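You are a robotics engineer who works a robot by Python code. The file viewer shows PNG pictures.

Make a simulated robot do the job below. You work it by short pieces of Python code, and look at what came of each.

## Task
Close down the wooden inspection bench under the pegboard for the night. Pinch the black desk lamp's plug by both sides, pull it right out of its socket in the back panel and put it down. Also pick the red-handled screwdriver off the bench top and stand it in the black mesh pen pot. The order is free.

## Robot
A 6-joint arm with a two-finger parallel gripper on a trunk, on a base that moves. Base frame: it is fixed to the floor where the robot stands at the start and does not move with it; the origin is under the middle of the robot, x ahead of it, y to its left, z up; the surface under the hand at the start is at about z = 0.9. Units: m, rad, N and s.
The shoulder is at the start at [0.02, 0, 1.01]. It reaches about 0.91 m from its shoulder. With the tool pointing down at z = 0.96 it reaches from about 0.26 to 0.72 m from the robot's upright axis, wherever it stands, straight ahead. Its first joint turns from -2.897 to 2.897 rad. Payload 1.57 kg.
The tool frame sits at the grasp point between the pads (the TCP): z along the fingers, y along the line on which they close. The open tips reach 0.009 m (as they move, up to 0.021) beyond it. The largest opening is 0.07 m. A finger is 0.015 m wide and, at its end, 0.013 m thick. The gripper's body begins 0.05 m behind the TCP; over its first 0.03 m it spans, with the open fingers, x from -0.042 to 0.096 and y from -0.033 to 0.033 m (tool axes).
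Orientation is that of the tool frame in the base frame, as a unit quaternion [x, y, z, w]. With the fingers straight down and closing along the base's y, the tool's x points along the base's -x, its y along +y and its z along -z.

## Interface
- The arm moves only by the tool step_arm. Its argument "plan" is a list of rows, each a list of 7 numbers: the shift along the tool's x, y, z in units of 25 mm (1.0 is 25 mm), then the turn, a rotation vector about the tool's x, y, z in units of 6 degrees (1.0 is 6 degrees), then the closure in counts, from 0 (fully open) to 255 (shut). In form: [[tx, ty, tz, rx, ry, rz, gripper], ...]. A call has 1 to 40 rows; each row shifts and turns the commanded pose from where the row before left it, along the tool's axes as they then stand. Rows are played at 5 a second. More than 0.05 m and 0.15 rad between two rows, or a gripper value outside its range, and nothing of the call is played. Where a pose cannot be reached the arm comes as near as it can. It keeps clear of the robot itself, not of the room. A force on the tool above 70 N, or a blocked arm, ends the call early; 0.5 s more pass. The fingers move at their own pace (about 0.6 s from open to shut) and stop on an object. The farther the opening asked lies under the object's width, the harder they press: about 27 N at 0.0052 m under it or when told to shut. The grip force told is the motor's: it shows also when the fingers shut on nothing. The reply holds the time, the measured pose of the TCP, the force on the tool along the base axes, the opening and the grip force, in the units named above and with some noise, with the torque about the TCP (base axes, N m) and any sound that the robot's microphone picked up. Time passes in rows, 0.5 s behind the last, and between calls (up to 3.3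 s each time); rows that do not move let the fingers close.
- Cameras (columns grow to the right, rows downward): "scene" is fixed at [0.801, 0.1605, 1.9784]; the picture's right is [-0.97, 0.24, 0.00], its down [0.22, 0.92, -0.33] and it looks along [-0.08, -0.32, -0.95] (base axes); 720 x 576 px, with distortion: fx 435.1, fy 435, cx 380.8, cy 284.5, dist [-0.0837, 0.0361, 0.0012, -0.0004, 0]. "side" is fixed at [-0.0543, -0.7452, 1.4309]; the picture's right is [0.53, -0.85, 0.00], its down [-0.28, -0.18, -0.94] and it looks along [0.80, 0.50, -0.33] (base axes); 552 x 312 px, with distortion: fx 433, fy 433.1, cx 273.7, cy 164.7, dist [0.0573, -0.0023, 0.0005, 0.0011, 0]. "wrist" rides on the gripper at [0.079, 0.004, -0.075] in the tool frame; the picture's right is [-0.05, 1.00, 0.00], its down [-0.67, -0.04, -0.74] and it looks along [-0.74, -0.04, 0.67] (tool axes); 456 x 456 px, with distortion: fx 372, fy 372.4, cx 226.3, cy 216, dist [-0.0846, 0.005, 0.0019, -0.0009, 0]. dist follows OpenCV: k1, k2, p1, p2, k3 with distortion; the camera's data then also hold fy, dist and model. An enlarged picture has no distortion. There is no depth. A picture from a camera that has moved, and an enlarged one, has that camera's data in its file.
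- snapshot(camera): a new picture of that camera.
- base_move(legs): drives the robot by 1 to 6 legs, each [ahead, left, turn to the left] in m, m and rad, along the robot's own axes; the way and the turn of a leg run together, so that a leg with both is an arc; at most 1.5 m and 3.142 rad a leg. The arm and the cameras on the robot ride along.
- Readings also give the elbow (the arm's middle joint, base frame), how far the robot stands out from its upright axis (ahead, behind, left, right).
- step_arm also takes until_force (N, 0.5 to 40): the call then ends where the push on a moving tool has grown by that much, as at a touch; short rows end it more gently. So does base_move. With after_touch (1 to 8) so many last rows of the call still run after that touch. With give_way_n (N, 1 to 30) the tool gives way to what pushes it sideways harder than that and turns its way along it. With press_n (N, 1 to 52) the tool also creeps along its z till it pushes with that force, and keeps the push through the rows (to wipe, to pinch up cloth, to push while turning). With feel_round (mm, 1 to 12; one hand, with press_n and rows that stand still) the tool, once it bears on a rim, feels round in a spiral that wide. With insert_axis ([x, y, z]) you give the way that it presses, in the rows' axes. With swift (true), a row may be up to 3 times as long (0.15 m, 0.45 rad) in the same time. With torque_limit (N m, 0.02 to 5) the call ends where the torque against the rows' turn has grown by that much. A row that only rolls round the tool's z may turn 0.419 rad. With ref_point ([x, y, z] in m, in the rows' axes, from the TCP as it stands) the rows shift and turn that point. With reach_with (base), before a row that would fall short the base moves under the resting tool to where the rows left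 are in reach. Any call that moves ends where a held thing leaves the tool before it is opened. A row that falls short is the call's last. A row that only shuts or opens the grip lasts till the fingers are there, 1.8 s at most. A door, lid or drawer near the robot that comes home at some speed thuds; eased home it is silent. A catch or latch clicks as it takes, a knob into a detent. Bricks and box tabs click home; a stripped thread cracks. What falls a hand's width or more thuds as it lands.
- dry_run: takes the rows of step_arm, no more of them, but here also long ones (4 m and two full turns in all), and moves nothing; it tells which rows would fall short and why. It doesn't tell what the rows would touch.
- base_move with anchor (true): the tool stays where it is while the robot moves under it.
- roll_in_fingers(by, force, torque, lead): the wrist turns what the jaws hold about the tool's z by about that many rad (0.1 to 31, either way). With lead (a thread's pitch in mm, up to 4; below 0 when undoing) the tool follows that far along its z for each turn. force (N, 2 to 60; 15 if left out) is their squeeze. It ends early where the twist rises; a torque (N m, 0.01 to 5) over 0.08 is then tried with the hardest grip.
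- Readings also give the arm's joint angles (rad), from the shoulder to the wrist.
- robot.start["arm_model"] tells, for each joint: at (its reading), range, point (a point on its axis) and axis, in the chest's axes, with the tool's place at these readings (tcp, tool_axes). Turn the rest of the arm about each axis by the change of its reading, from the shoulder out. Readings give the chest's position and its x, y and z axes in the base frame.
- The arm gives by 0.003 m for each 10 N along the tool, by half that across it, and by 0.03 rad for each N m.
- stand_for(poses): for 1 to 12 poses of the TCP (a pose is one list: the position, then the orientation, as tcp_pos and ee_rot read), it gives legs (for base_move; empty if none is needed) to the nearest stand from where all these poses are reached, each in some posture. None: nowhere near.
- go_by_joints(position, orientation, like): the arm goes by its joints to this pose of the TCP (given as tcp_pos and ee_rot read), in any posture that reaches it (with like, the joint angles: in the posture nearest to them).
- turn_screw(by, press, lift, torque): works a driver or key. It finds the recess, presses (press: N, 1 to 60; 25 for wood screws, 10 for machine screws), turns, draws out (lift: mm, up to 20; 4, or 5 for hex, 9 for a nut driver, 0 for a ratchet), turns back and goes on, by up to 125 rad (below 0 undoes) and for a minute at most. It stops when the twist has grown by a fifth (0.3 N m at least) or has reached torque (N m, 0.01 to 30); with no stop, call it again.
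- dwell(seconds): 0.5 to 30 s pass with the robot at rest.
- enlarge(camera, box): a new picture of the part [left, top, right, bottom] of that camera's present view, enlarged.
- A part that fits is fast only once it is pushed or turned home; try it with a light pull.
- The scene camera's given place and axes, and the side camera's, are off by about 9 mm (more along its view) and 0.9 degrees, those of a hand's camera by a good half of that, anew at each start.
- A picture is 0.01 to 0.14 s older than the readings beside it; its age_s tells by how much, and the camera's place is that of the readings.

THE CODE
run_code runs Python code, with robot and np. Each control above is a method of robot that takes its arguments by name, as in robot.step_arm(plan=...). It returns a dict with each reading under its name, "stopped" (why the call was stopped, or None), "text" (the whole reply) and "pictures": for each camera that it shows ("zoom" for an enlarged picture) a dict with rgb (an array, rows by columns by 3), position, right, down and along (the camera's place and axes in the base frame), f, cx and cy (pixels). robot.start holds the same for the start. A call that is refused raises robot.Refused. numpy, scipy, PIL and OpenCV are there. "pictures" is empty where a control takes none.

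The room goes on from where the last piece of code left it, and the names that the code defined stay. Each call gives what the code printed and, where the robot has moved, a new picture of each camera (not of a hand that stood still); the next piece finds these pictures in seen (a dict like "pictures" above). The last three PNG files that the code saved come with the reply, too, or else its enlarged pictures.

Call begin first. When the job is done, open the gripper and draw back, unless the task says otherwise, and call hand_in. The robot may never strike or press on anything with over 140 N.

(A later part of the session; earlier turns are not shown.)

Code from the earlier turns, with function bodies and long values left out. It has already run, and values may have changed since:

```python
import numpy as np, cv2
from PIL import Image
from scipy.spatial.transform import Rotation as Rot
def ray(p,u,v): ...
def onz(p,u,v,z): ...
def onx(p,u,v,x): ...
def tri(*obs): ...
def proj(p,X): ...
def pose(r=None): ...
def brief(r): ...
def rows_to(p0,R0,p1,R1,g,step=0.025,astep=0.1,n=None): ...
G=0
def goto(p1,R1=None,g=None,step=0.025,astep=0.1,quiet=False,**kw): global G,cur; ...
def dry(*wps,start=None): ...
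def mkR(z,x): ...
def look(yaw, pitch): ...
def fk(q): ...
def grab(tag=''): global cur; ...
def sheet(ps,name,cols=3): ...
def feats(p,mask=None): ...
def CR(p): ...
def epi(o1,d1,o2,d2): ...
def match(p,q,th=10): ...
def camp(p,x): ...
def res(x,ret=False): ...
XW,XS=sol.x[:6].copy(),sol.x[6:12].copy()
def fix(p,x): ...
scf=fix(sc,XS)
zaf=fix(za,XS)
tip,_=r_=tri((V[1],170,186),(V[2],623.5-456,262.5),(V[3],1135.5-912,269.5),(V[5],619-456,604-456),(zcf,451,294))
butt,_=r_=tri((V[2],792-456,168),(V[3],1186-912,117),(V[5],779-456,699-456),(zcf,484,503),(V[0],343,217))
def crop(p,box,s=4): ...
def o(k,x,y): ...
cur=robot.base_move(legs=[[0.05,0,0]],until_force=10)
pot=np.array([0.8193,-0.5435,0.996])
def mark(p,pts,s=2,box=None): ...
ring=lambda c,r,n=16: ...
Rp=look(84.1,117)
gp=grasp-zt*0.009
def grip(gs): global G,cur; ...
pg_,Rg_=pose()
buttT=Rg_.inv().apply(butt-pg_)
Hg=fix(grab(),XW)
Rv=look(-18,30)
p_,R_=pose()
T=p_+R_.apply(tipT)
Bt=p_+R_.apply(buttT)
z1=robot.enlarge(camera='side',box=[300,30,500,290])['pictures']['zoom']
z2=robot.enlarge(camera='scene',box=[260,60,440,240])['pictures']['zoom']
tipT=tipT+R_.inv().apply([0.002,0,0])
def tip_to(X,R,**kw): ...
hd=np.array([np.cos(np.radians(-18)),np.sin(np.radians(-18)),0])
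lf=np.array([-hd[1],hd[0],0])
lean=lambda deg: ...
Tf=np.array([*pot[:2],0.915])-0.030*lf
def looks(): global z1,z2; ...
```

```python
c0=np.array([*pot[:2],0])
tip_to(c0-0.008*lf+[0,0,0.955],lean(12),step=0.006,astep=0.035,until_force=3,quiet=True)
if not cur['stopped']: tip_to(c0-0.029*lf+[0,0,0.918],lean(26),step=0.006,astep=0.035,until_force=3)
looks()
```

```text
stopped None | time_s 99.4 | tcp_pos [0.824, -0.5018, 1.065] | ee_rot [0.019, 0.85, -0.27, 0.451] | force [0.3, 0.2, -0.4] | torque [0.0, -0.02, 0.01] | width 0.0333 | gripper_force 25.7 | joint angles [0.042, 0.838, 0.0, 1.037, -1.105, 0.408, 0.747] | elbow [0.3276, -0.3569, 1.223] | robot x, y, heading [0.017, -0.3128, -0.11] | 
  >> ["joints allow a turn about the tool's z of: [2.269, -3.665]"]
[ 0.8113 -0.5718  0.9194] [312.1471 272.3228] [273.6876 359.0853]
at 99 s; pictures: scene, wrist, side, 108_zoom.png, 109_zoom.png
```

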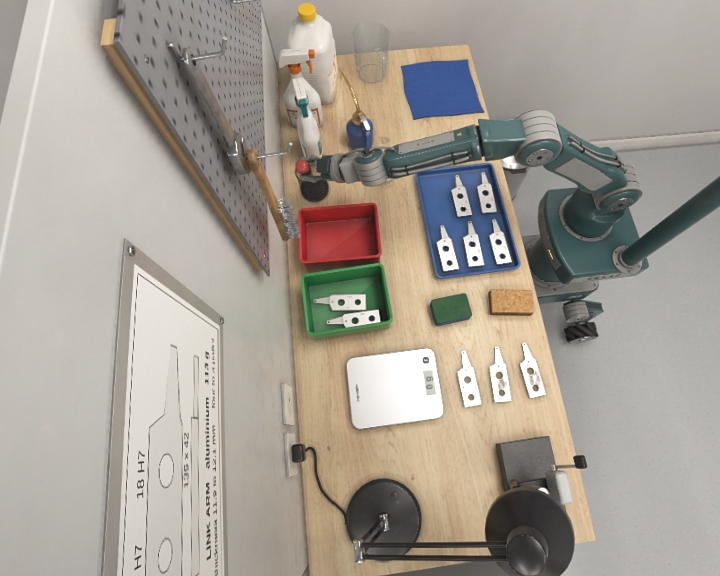

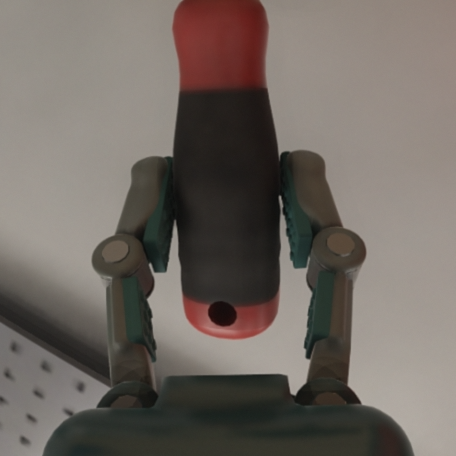

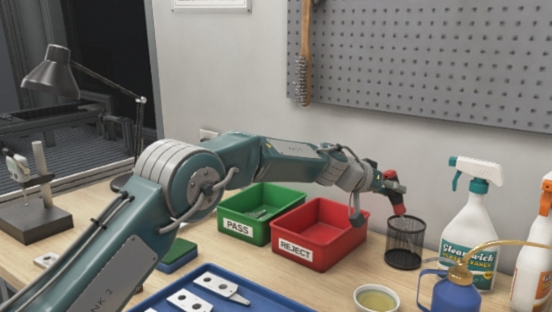

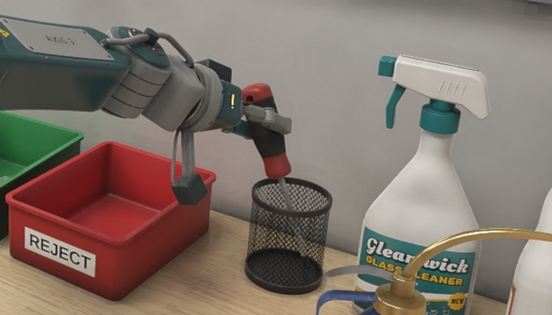

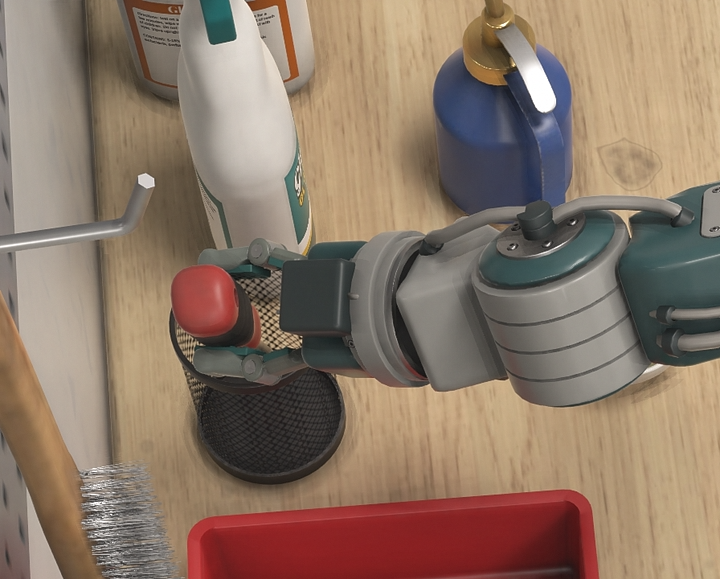

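```python
print(robot.dwell(seconds=1)['force'])
tip_to(c0-0.029*lf+[0,0,0.902],lean(27),step=0.0012,until_force=2.0)
print(robot.dwell(seconds=1)['force'])
looks()
```

```text
[0.0, -0.1, -1.0]
stopped None | time_s 104.2 | tcp_pos [0.823, -0.499, 1.0464] | ee_rot [0.018, 0.85, -0.276, 0.448] | force [0.9, 1.5, -0.2] | torque [0.01, 0.01, 0.03] | width 0.0312 | gripper_force 26.2 | joint angles [0.037, 0.852, 0.0, 1.065, -1.203, 0.408, 0.843] | elbow [0.3311, -0.3584, 1.223] | robot x, y, heading [0.017, -0.3128, -0.11] | 
  >> ["joints allow a turn about the tool's z of: [2.094, -3.84]"]
[-0.8, 0.2, -0.4]
[ 0.809  -0.5705  0.9017] [308.5044 287.7006] [282.1934 378.1654]
at 105 s; pictures: scene, wrist, side, 114_zoom.png, 115_zoom.png
```

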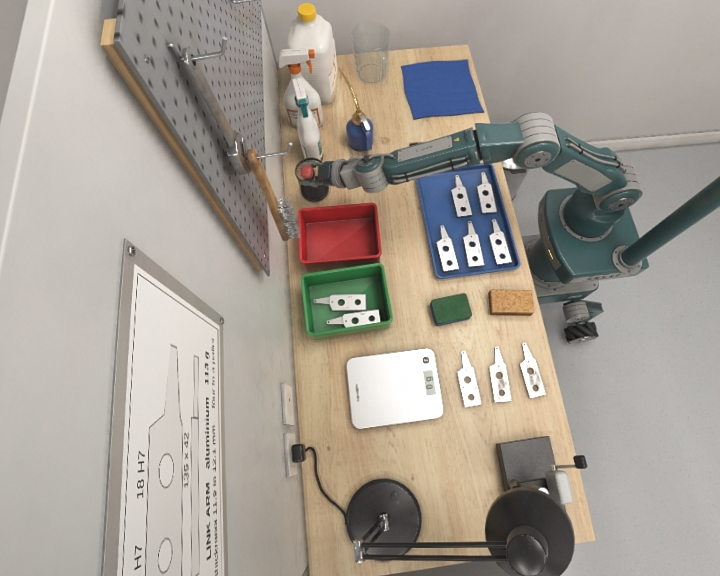

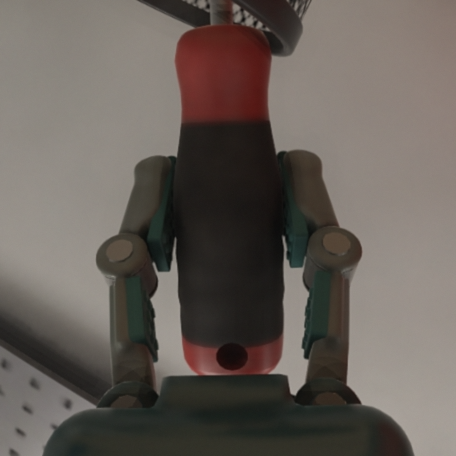

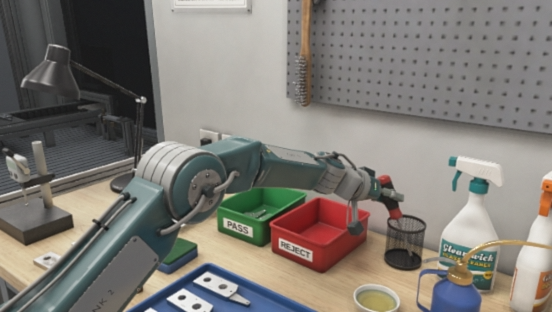

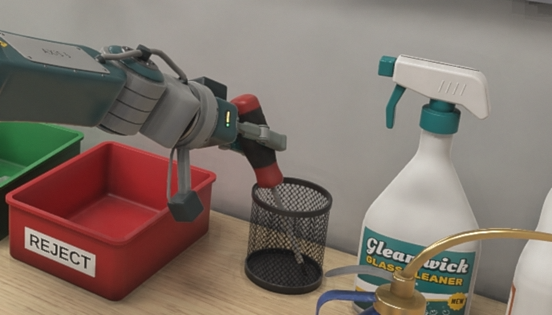

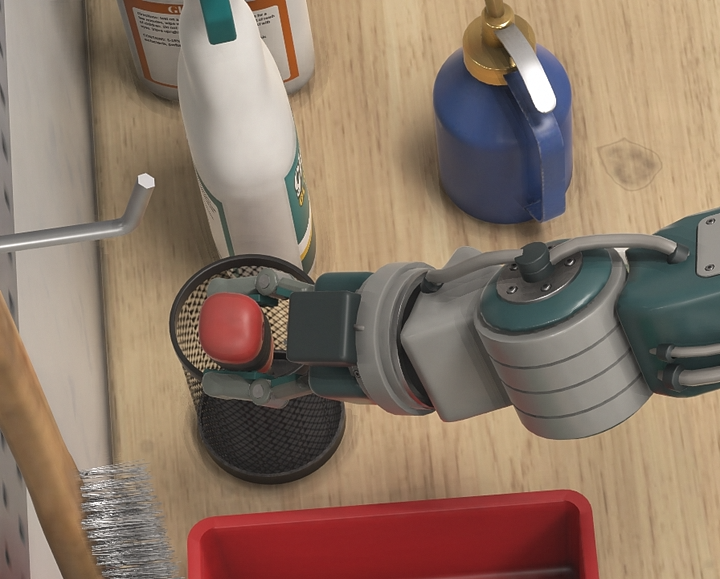

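```python
z3=robot.enlarge(camera='side',box=[360,190,450,280])['pictures']['zoom']
Hh=fix(grab(),XW)
print('tip from side',onz(z1,303+3,270+3,0.906), 'pot base',onz(z1,284+3,274+3,0.905))
p_,R_=pose()
# points on the handle axis in the tool's mid plane
def ontool(p,u,v):
    o_,d_=ray(p,u,v);n=p['R'].apply([0,1,0]);t=(p['tcp']-o_)@n/(d_@n);return p['R'].inv().apply(o_+t*d_-p['tcp'])
sheet([mark(Hg,[],2),mark(Hh,ring(pot,0.04,48),2)],'s6.png',2)
Image.fromarray(z3['rgb']).resize((1104,630)).save('s7.png')
```

```text
tip from side [ 0.8291 -0.5621  0.906 ] pot base [ 0.8122 -0.5467  0.905 ]
at 106 s; pictures: scene, wrist, side, s6.png, s7.png
```

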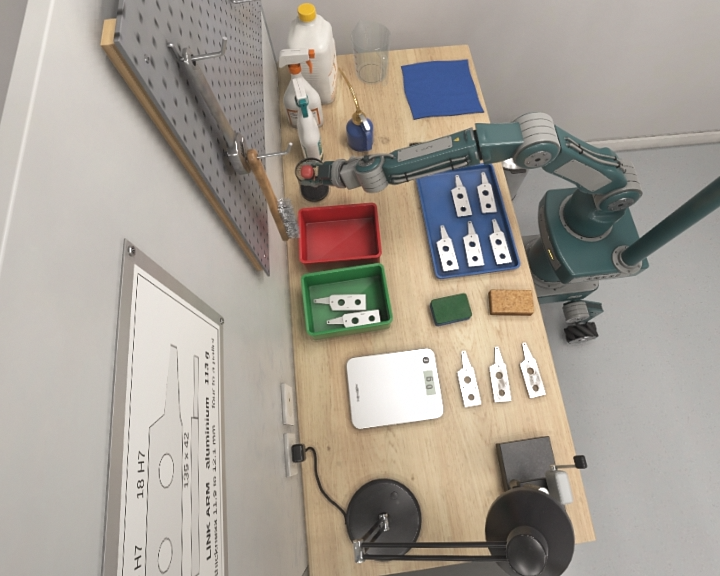

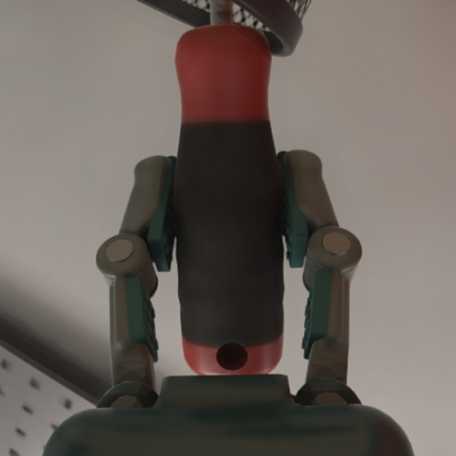

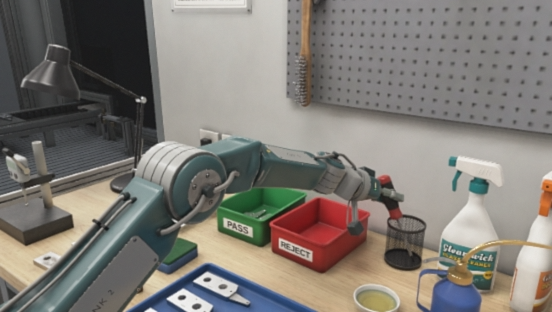

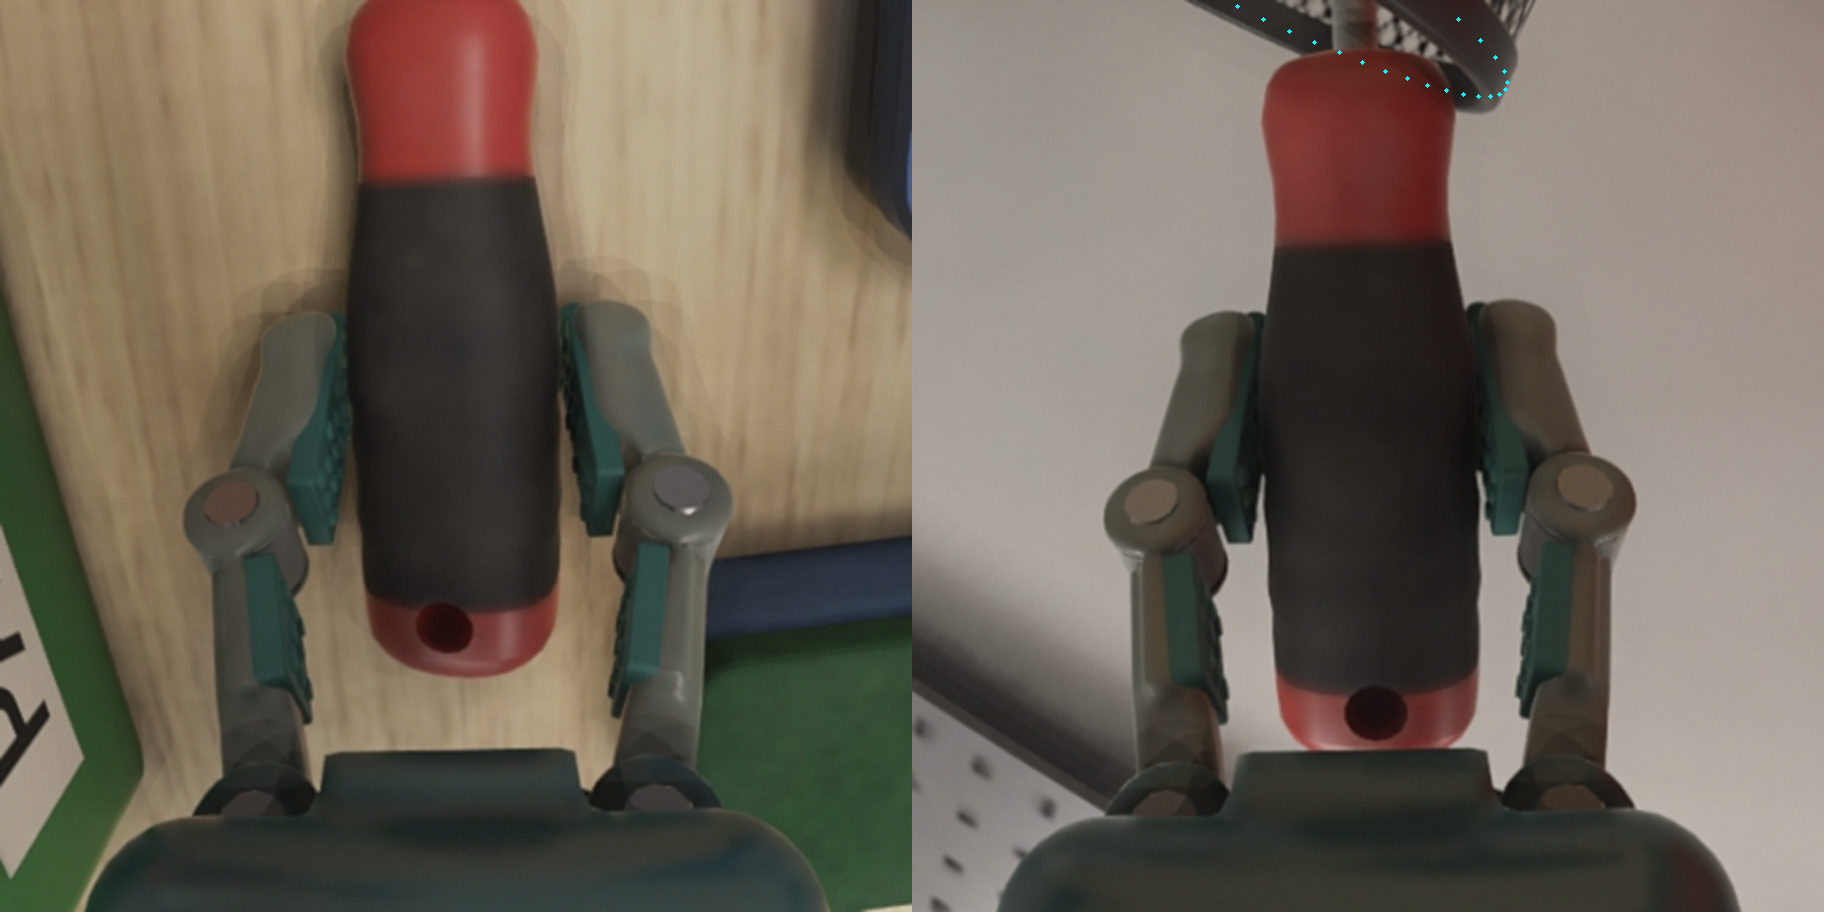

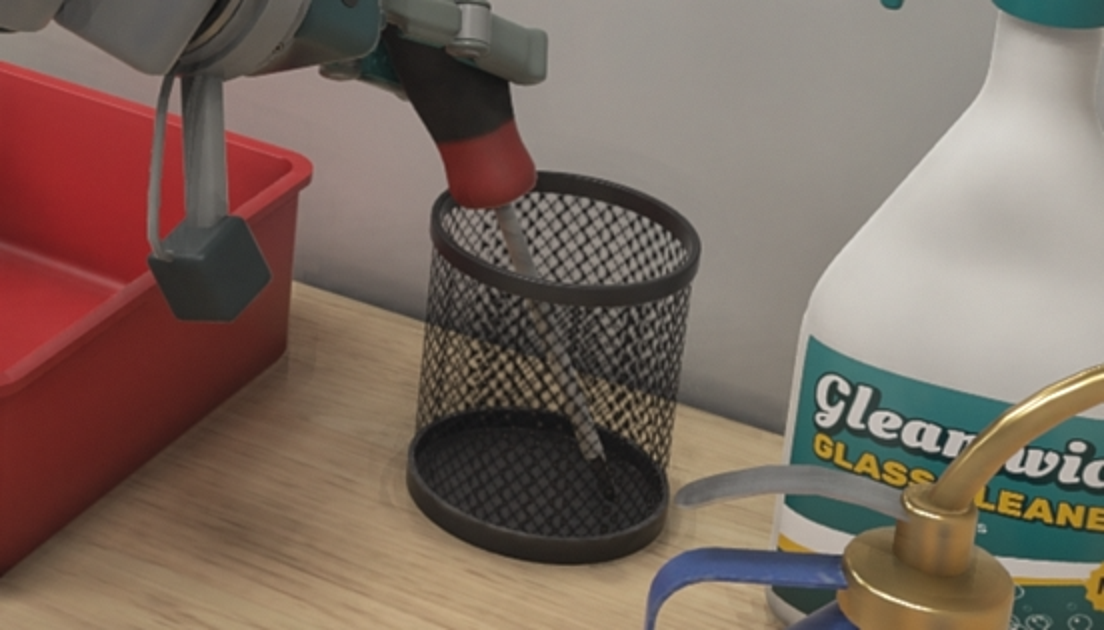

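```python
grip([150,140,130,120,110,100,90,80,70,60,50,40,40,40])
z3=robot.enlarge(camera='side',box=[340,160,470,280])['pictures']['zoom']
z2=robot.enlarge(camera='scene',box=[265,110,400,220])['pictures']['zoom']
```

```text
stopped None | time_s 109.1 | tcp_pos [0.8235, -0.4986, 1.0465] | ee_rot [0.018, 0.851, -0.276, 0.447] | force [0.7, -0.3, 0.2] | torque [-0.02, -0.02, 0.02] | width 0.0589 | gripper_force 0.0 | joint angles [0.035, 0.853, 0.0, 1.061, -1.196, 0.408, 0.836] | elbow [0.3297, -0.356, 1.2184] | robot x, y, heading [0.017, -0.3128, -0.11] | 
  >> ['mean force: [0.24, 0.04, -0.17]', "joints allow a turn about the tool's z of: [2.094, -3.84]"]
at 109 s; pictures: scene, wrist, side, 122_zoom.png, 123_zoom.png
```

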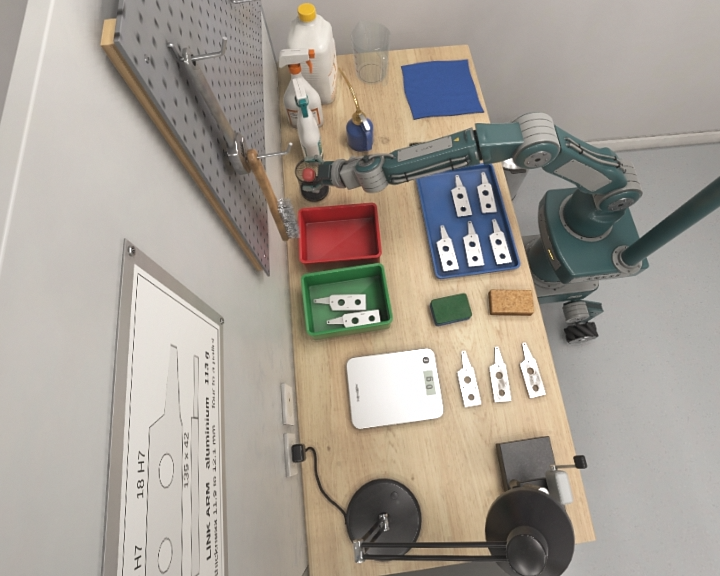

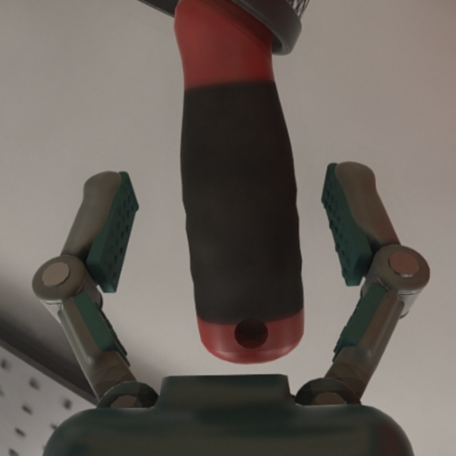

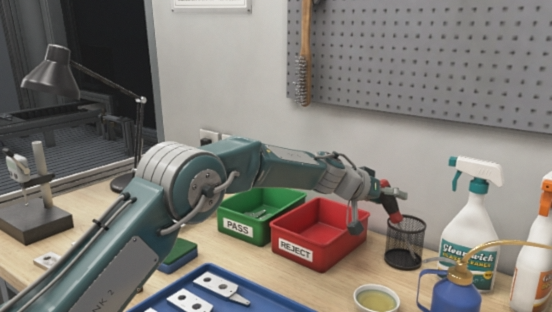

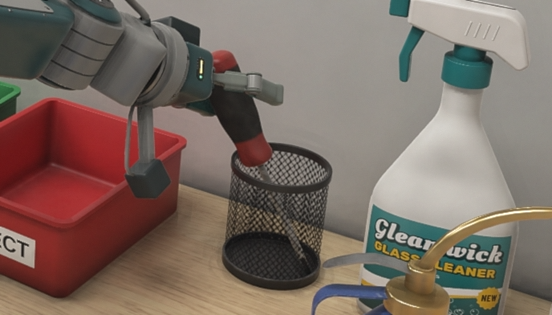

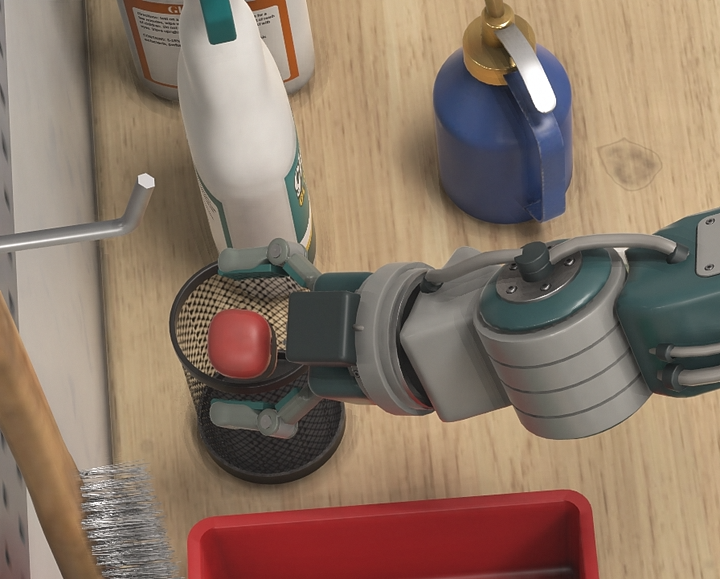

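```python
p_,R_=pose()
goto(p_+R_.apply([0,0.002,-0.085]),R_,step=0.008,until_force=3)
goto((0.68,-0.43,1.17),look(-20,45),step=0.015,astep=0.07,quiet=True)
goto((0.58,-0.40,1.17),look(-28,72),g=0)
z3=robot.enlarge(camera='side',box=[340,160,470,280])['pictures']['zoom']
z2=robot.enlarge(camera='scene',box=[265,110,400,220])['pictures']['zoom']
```

```text
stopped None | time_s 112.9 | tcp_pos [0.7589, -0.4554, 1.084] | ee_rot [0.017, 0.851, -0.274, 0.447] | force [-0.3, -0.9, 0.0] | torque [0.0, -0.02, -0.01] | width 0.0589 | gripper_force 0.2 | joint angles [-0.021, 0.607, 0.0, 1.393, -1.389, 0.436, 1.073] | elbow [0.2737, -0.3345, 1.2874] | robot x, y, heading [0.017, -0.3128, -0.11] | 
  >> ["joints allow a turn about the tool's z of: [1.92, -4.014]"]
stopped None | time_s 116.3 | tcp_pos [0.5807, -0.3988, 1.1683] | ee_rot [0.238, 0.958, -0.04, 0.154] | force [-0.5, -0.3, 0.8] | torque [0.01, 0.05, 0.0] | width 0.0701 | gripper_force 0.0 | joint angles [0.009, 0.272, 0.0, 1.395, -0.124, 1.18, 0.398] | elbow [0.1705, -0.3305, 1.3505] | robot x, y, heading [0.017, -0.3128, -0.11] | 
  >> ["joints allow a turn about the tool's z of: [2.618, -3.316]"]
at 116 s; pictures: scene, wrist, side, 128_zoom.png, 129_zoom.png
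```

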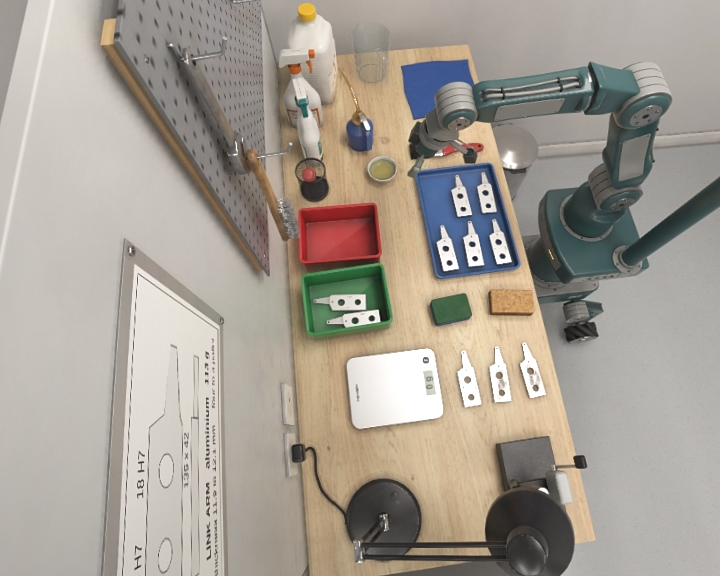

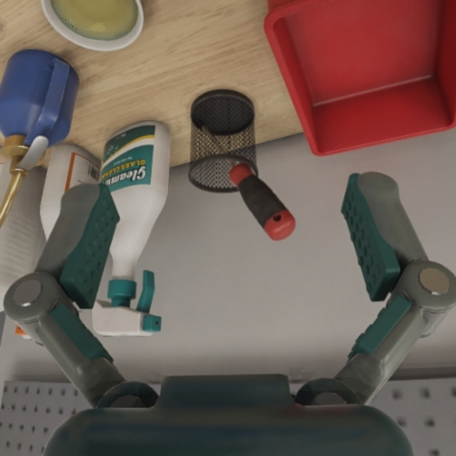

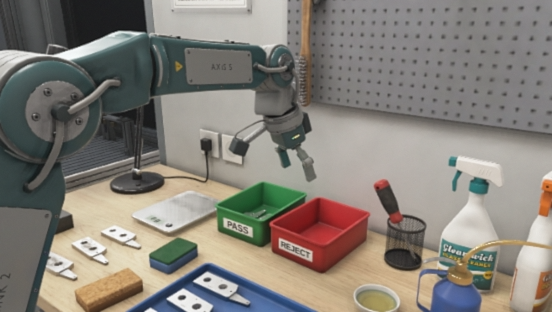

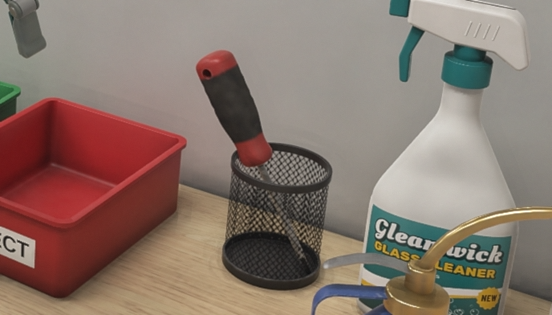

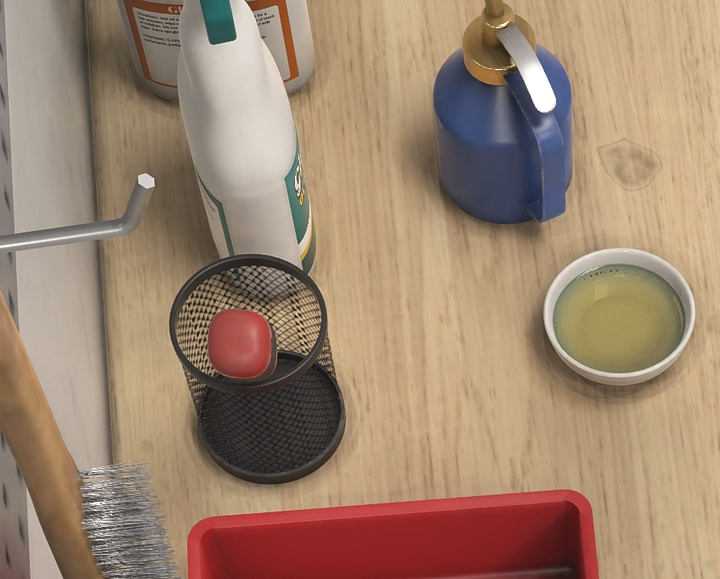

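```python
goto((0.42,-0.42,1.20),look(-10,80),quiet=True)
cur=robot.base_move(legs=[[-0.03,0,0],[0,0.43,0]]);brief(cur)
th=-0.109;eu=np.array([np.cos(th),np.sin(th),0]);ev=np.array([-np.sin(th),np.cos(th),0])
uv=lambda X:np.array([np.array([*X[:2],0])@eu,np.array([*X[:2],0])@ev,X[2]])
xyz=lambda u,v,z:u*eu+v*ev+np.array([0,0,z])
print(uv(cur['robot x, y, heading']))
```

```text
stopped None | time_s 121.8 | tcp_pos [0.4374, 0.0132, 1.2002] | ee_rot [0.09, 0.992, -0.007, 0.085] | force [0.9, 0.8, 0.2] | torque [-0.04, -0.01, -0.03] | width 0.0701 | gripper_force 0.1 | joint angles [0.175, -0.093, 0.0, 1.723, 0.023, 1.34, -0.11] | elbow [0.0593, 0.1185, 1.3746] | robot x, y, heading [0.0332, 0.12, -0.112] | 
[ 0.0199  0.1229 -0.112 ]
at 122 s; pictures: scene, wrist, side
```

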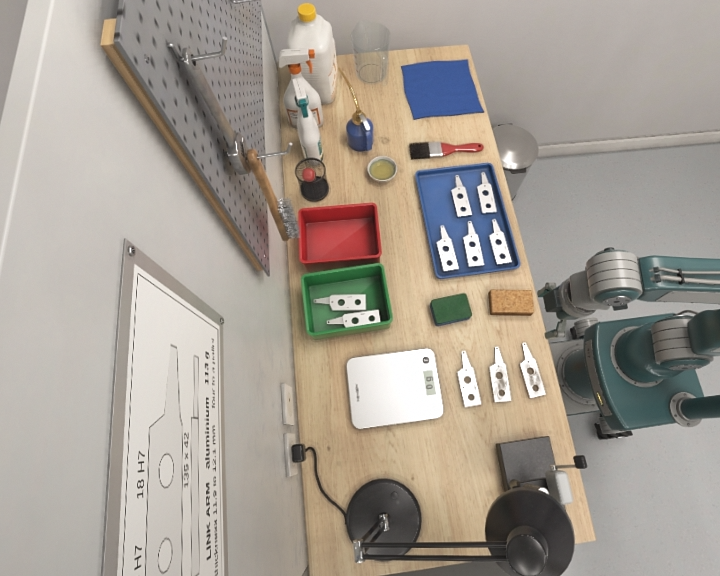

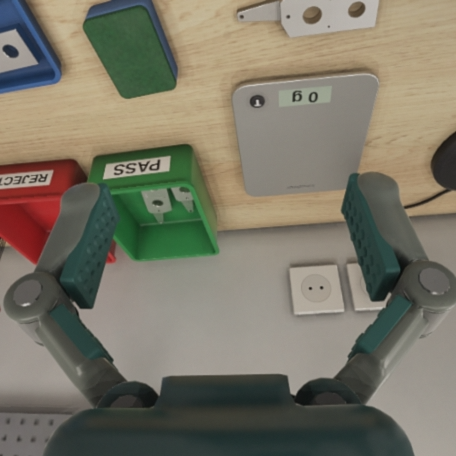

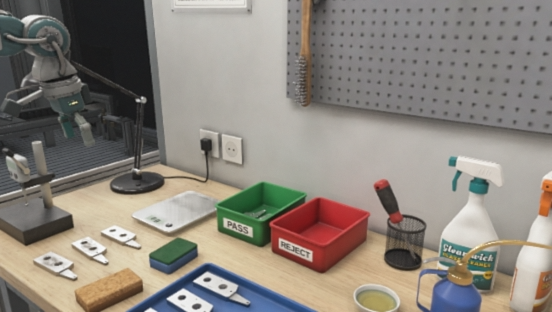

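```python
cur=robot.base_move(legs=[[0.038,0,0]],until_force=10);brief(cur);print(uv(cur['robot x, y, heading']))
print('shade edge',[uv(onz(scf,528,488,z)) for z in (1.2,1.25,1.3)])
print('gauge',uv(onz(scf,497,443,0.94)),uv(onz(scf,549,436,0.94)),uv([0.4366,0.2867,1.1265]))
print('lamp base',uv(onz(scf,384,478,0.915)),uv(onz(scf,346,516,0.915)),uv(onz(scf,421,516,0.915)))
print('scale',[uv(onz(scf,*q,0.917)) for q in [(347,359),(353,430),(443,417),(435,348)]])
Q=[]
for p,R in [(xyz(0.66,0.10,1.13),look(12,60)),(xyz(0.76,0.12,1.10),look(22,48)),(xyz(0.78,0.20,1.09),look(0,45)),(xyz(0.82,0.235,1.07),look(-6.25,35))]:
    r=dry((p,R))
    if 'every row' not in r['text']: break
    goto(p,R,step=0.018,astep=0.08,quiet=True);Q.append(fix(grab(),XW))
    if cur['stopped']: break
brief(cur)
sheet([cv2.resize(u['rgb'],None,fx=1.5,fy=1.5,interpolation=cv2.INTER_CUBIC) for u in Q],'s8.png',2)
```

```text
stopped None | time_s 123.3 | tcp_pos [0.4749, 0.0092, 1.2002] | ee_rot [0.089, 0.992, -0.006, 0.086] | force [0.5, 0.0, -0.5] | torque [-0.02, 0.0, 0.05] | width 0.0701 | gripper_force 0.0 | joint angles [0.175, -0.094, 0.0, 1.724, 0.023, 1.34, -0.108] | elbow [0.0973, 0.1163, 1.3749] | robot x, y, heading [0.0707, 0.1172, -0.113] | 
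[ 0.0575  0.1242 -0.113 ]
shade edge [array([0.5375, 0.3502, 1.2   ]), array([0.553, 0.343, 1.25 ]), array([0.5685, 0.3358, 1.3   ])]
gauge [0.5071 0.2837 0.94  ] [0.3835 0.2854 0.94  ] [0.4028 0.3325 1.1265]
lamp base [0.7721 0.3261 0.915 ] [0.8658 0.3945 0.915 ] [0.7003 0.4154 0.915 ]
scale [array([0.8281, 0.0452, 0.917 ]), array([0.8309, 0.2129, 0.917 ]), array([0.6171, 0.21  , 0.917 ]), array([0.6094, 0.0445, 0.917 ])]
4 rows: every row is in reach
2 rows: every row is in reach
2 rows: every row is in reach
2 rows: every row is in reach
stopped None | time_s 133.3 | tcp_pos [0.8398, 0.142, 1.071] | ee_rot [0.048, 0.887, -0.026, 0.459] | force [0.4, 0.8, 0.4] | torque [0.0, -0.04, 0.01] | width 0.0701 | gripper_force 0.1 | joint angles [-0.187, 0.635, 0.0, 1.316, -0.559, 0.284, 0.648] | elbow [0.3356, 0.1311, 1.2776] | robot x, y, heading [0.0706, 0.1167, -0.113] | 
  >> ['mean force: [0.19, 0.26, -0.03]']
at 133 s; pictures: scene, wrist, side, s8.png
```

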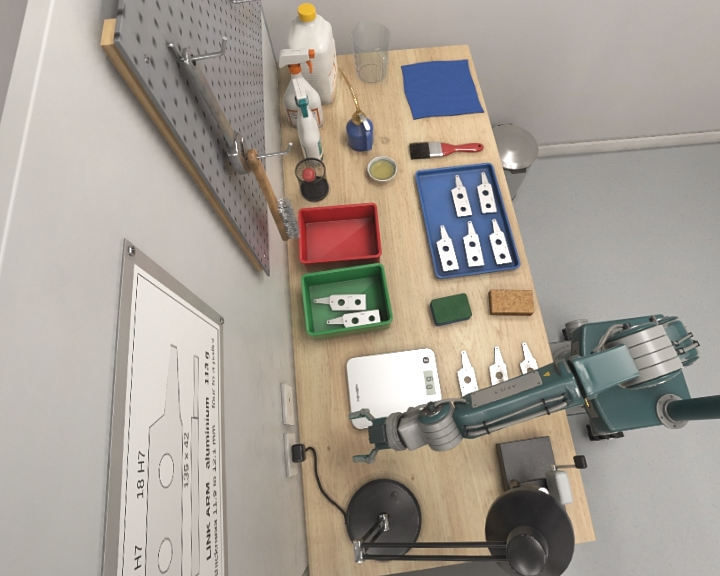

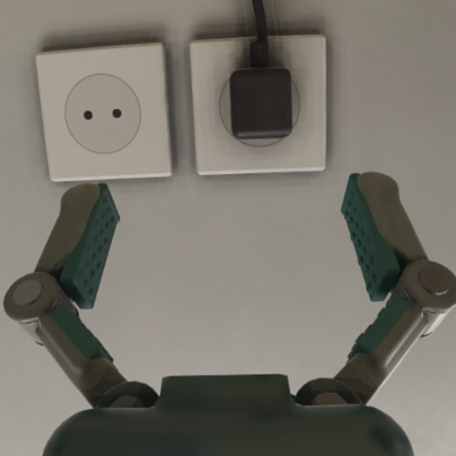

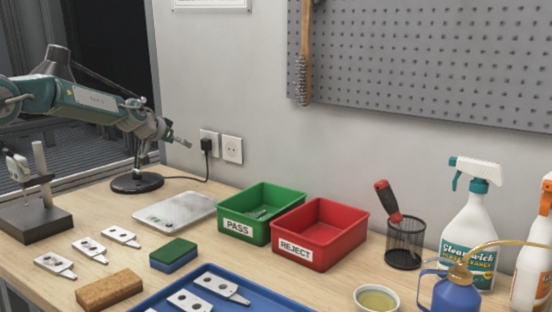

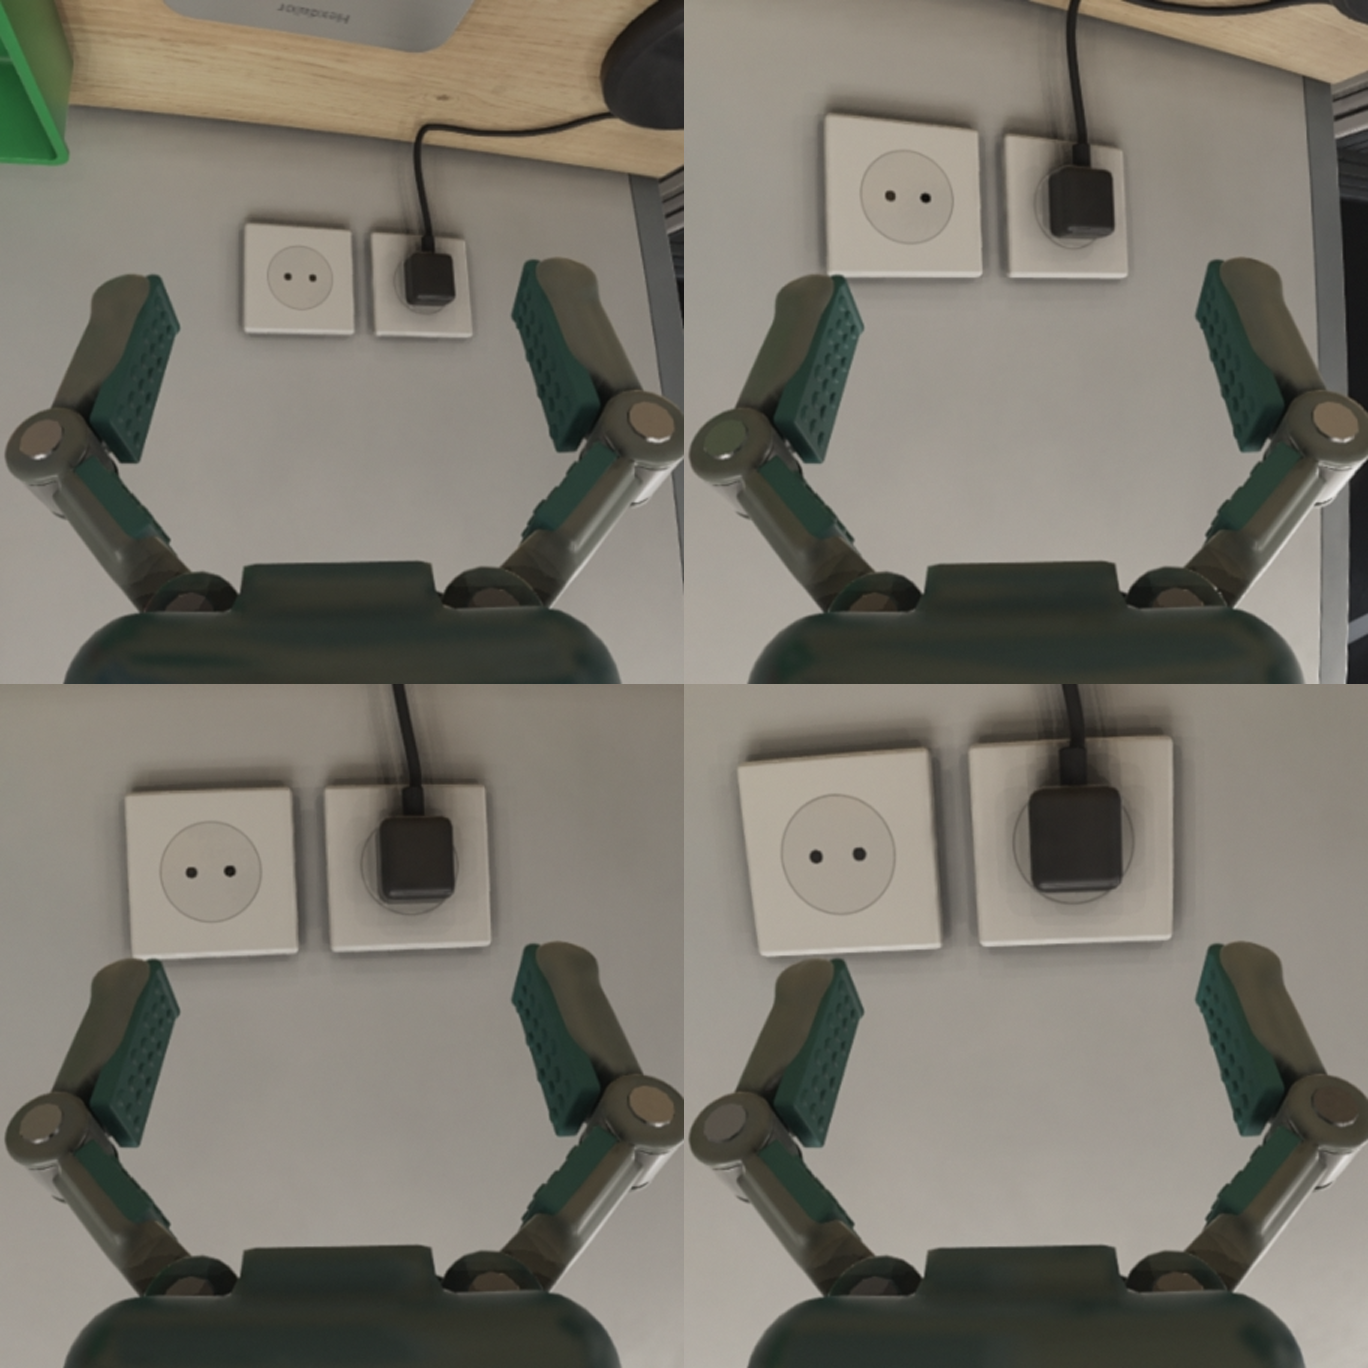

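```python
def q(k,x,y): return (Q[k],(x-684*(k%2)+.5)/1.5-.5,(y-684*(k//2)+.5)/1.5-.5)
def T_(n,*o_):
    X,e=tri(*o_);print(n,uv(X),e);return X
h1=T_('hole1',q(0,288,276.5),q(1,890,196),q(2,191.5,872.5),q(3,816,856.5),(zaf,188,132))
h2=T_('hole2',q(0,312.5,278),q(1,925.5,198),q(2,230,871),q(3,859.5,854),(zaf,190,172))
T_('plate bl',q(0,372,233),q(1,1005,135),q(2,325,787),q(3,970,745))
T_('plate br',q(0,465,240),q(1,1123,149),q(2,485,786),q(3,1172,737))
T_('relief end',q(0,428,237),q(1,1081,145),q(2,413,787),q(3,1072,747))
T_('face centre',q(0,434,275),q(1,1086,199),q(2,420,853),q(3,1077,835))
T_('cord bend',q(0,425,126),(zaf,277,342))
def onu(p,x,y,u):
    o_,d_=ray(p,x,y);return uv(o_+d_*(u-o_@eu)/(d_@eu))
for u_ in (0.925,0.93,0.935):
    print(u_,onu(*q(3,1029,835),u_),onu(*q(3,1121,835),u_),onu(*q(3,1075,787),u_),onu(*q(3,1077,890),u_))
for z_ in (1.04,1.048):
    print([uv(onz(zaf,*a_,z_)) for a_ in [(196,365),(247,365),(222,326),(224,407)]])
for a_ in [(300,400),(305,480),(330,545),(370,578)]: print('cord',uv(onz(zaf,*a_,0.905)))
print('cord end',uv(onz(scf,346,516,0.91)))
print('wall',uv(onz(Q[0],q(0,80,105)[1],q(0,80,105)[2],0.902)),uv(onz(Q[0],q(0,620,173)[1],q(0,620,173)[2],0.902)))
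```

```text
hole1 [0.9529 0.1404 1.0315] [0.0013, 0.0008, 0.0009, 0.0005, 0.0015]
hole2 [0.9529 0.1594 1.0315] [0.0012, 0.0009, 0.0009, 0.0006, 0.0015]
plate bl [0.9546 0.2088 0.9906] [0.001, 0.0007, 0.0002, 0.0002]
plate br [0.9512 0.2898 0.9913] [0.0012, 0.0001, 0.0007, 0.0005]
relief end [0.9372 0.2493 0.9971] [0.001, 0.0006, 0.0006, 0.0004]
face centre [0.9344 0.2503 1.0294] [0.0011, 0.001, 0.0011, 0.0008]
cord bend [0.9324 0.2452 0.9025] [0.0051, 0.0051]
0.925 [0.925 0.232 1.03 ] [0.925  0.2653 1.0313] [0.925  0.2491 1.0139] [0.925  0.2489 1.0505]
0.93 [0.93   0.2319 1.0297] [0.93  0.266 1.031] [0.93   0.2494 1.0132] [0.93   0.2492 1.0506]
0.935 [0.935  0.2317 1.0293] [0.935  0.2667 1.0306] [0.935  0.2497 1.0124] [0.935  0.2495 1.0507]
[array([0.9533, 0.2458, 1.04  ]), array([0.9296, 0.2488, 1.04  ]), array([0.9402, 0.2302, 1.04  ]), array([0.9414, 0.2656, 1.04  ])]
[array([0.9518, 0.2458, 1.048 ]), array([0.9284, 0.2487, 1.048 ]), array([0.9389, 0.2303, 1.048 ]), array([0.94  , 0.2654, 1.048 ])]
cord [0.9244 0.2711 0.905 ]
cord [0.9246 0.3102 0.905 ]
cord [0.914  0.3426 0.905 ]
cord [0.8947 0.3605 0.905 ]
cord end [0.8662 0.3953 0.91  ]
wall [ 0.9586 -0.0173  0.902 ] [0.9566 0.4726 0.902 ]
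at 133 s; pictures: none, as the robot has not moved
```

```python
yw=np.degrees(th)
Rk=look(yw,25)
goto(xyz(0.89,0.249,1.036),Rk,g=50,step=0.012,astep=0.05,until_force=5)
dry((xyz(0.932,0.249,1.035),Rk),(xyz(0.88,0.249,1.035),Rk),(xyz(0.84,0.265,1.0),look(yw,55)),(xyz(0.825,0.268,0.93),look(yw,71)))
K1=fix(grab(),XW)
box=[xyz(u_,0.249+a_*0.017,1.031+b_*0.019) for u_ in(0.928,0.953) for a_ in(-1,1) for b_ in(-1,1)]
sheet([mark(K1,box+[h1,h2],2)],'s9.png',1)
```

```text
stopped None | time_s 136.9 | tcp_pos [0.9117, 0.1513, 1.0337] | ee_rot [0.047, 0.843, -0.029, 0.535] | force [0.4, -0.2, 0.1] | torque [0.01, 0.04, -0.03] | width 0.0558 | gripper_force 0.0 | joint angles [-0.199, 0.869, 0.0, 1.08, -1.215, 0.187, 1.297] | elbow [0.3927, 0.142, 1.214] | robot x, y, heading [0.0706, 0.1167, -0.113] | 
  >> ["joints allow a turn about the tool's z of: [1.745, -4.363]"]
7 rows: every row is in reach
at 137 s; pictures: scene, wrist, side, s9.png
```

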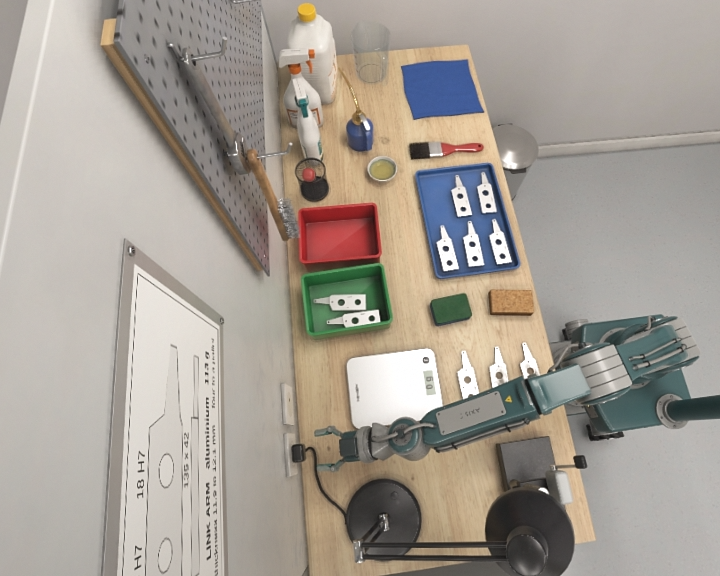

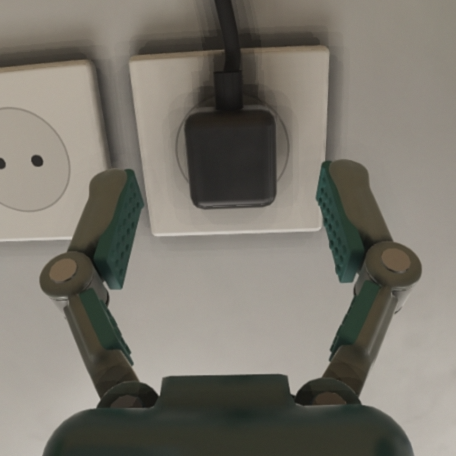

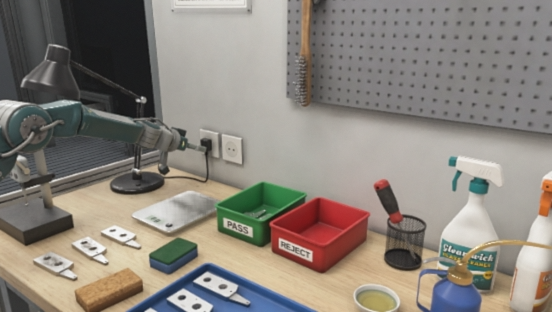

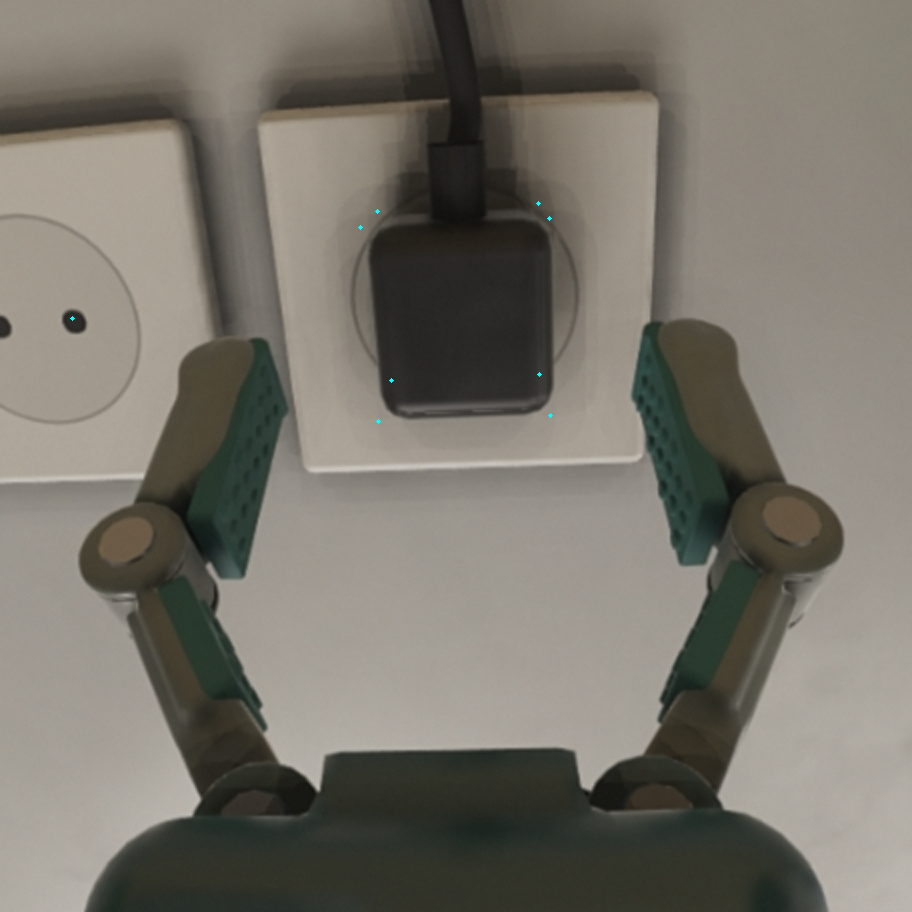

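```python
goto(xyz(0.918,0.2495,1.0345),Rk,g=80,step=0.005,until_force=4,quiet=True)
goto(xyz(0.931,0.2495,1.0345),Rk,step=0.0015,until_force=3)
print(uv(cur['tcp_pos']))
z2=robot.enlarge(camera='scene',box=[275,415,365,490])['pictures']['zoom']
```

```text
stopped None | time_s 141.7 | tcp_pos [0.9531, 0.1469, 1.0336] | ee_rot [0.046, 0.842, -0.032, 0.536] | force [0.0, -0.6, -0.4] | torque [0.01, -0.01, -0.05] | width 0.0481 | gripper_force 0.0 | joint angles [-0.185, 1.033, 0.0, 0.773, -0.686, 0.264, 0.744] | elbow [0.421, 0.1407, 1.1591] | robot x, y, heading [0.0706, 0.1167, -0.113] | 
  >> ["joints allow a turn about the tool's z of: [2.269, -3.665]"]
[0.9315 0.2497 1.0336]
at 142 s; pictures: scene, wrist, side, 159_zoom.png
```

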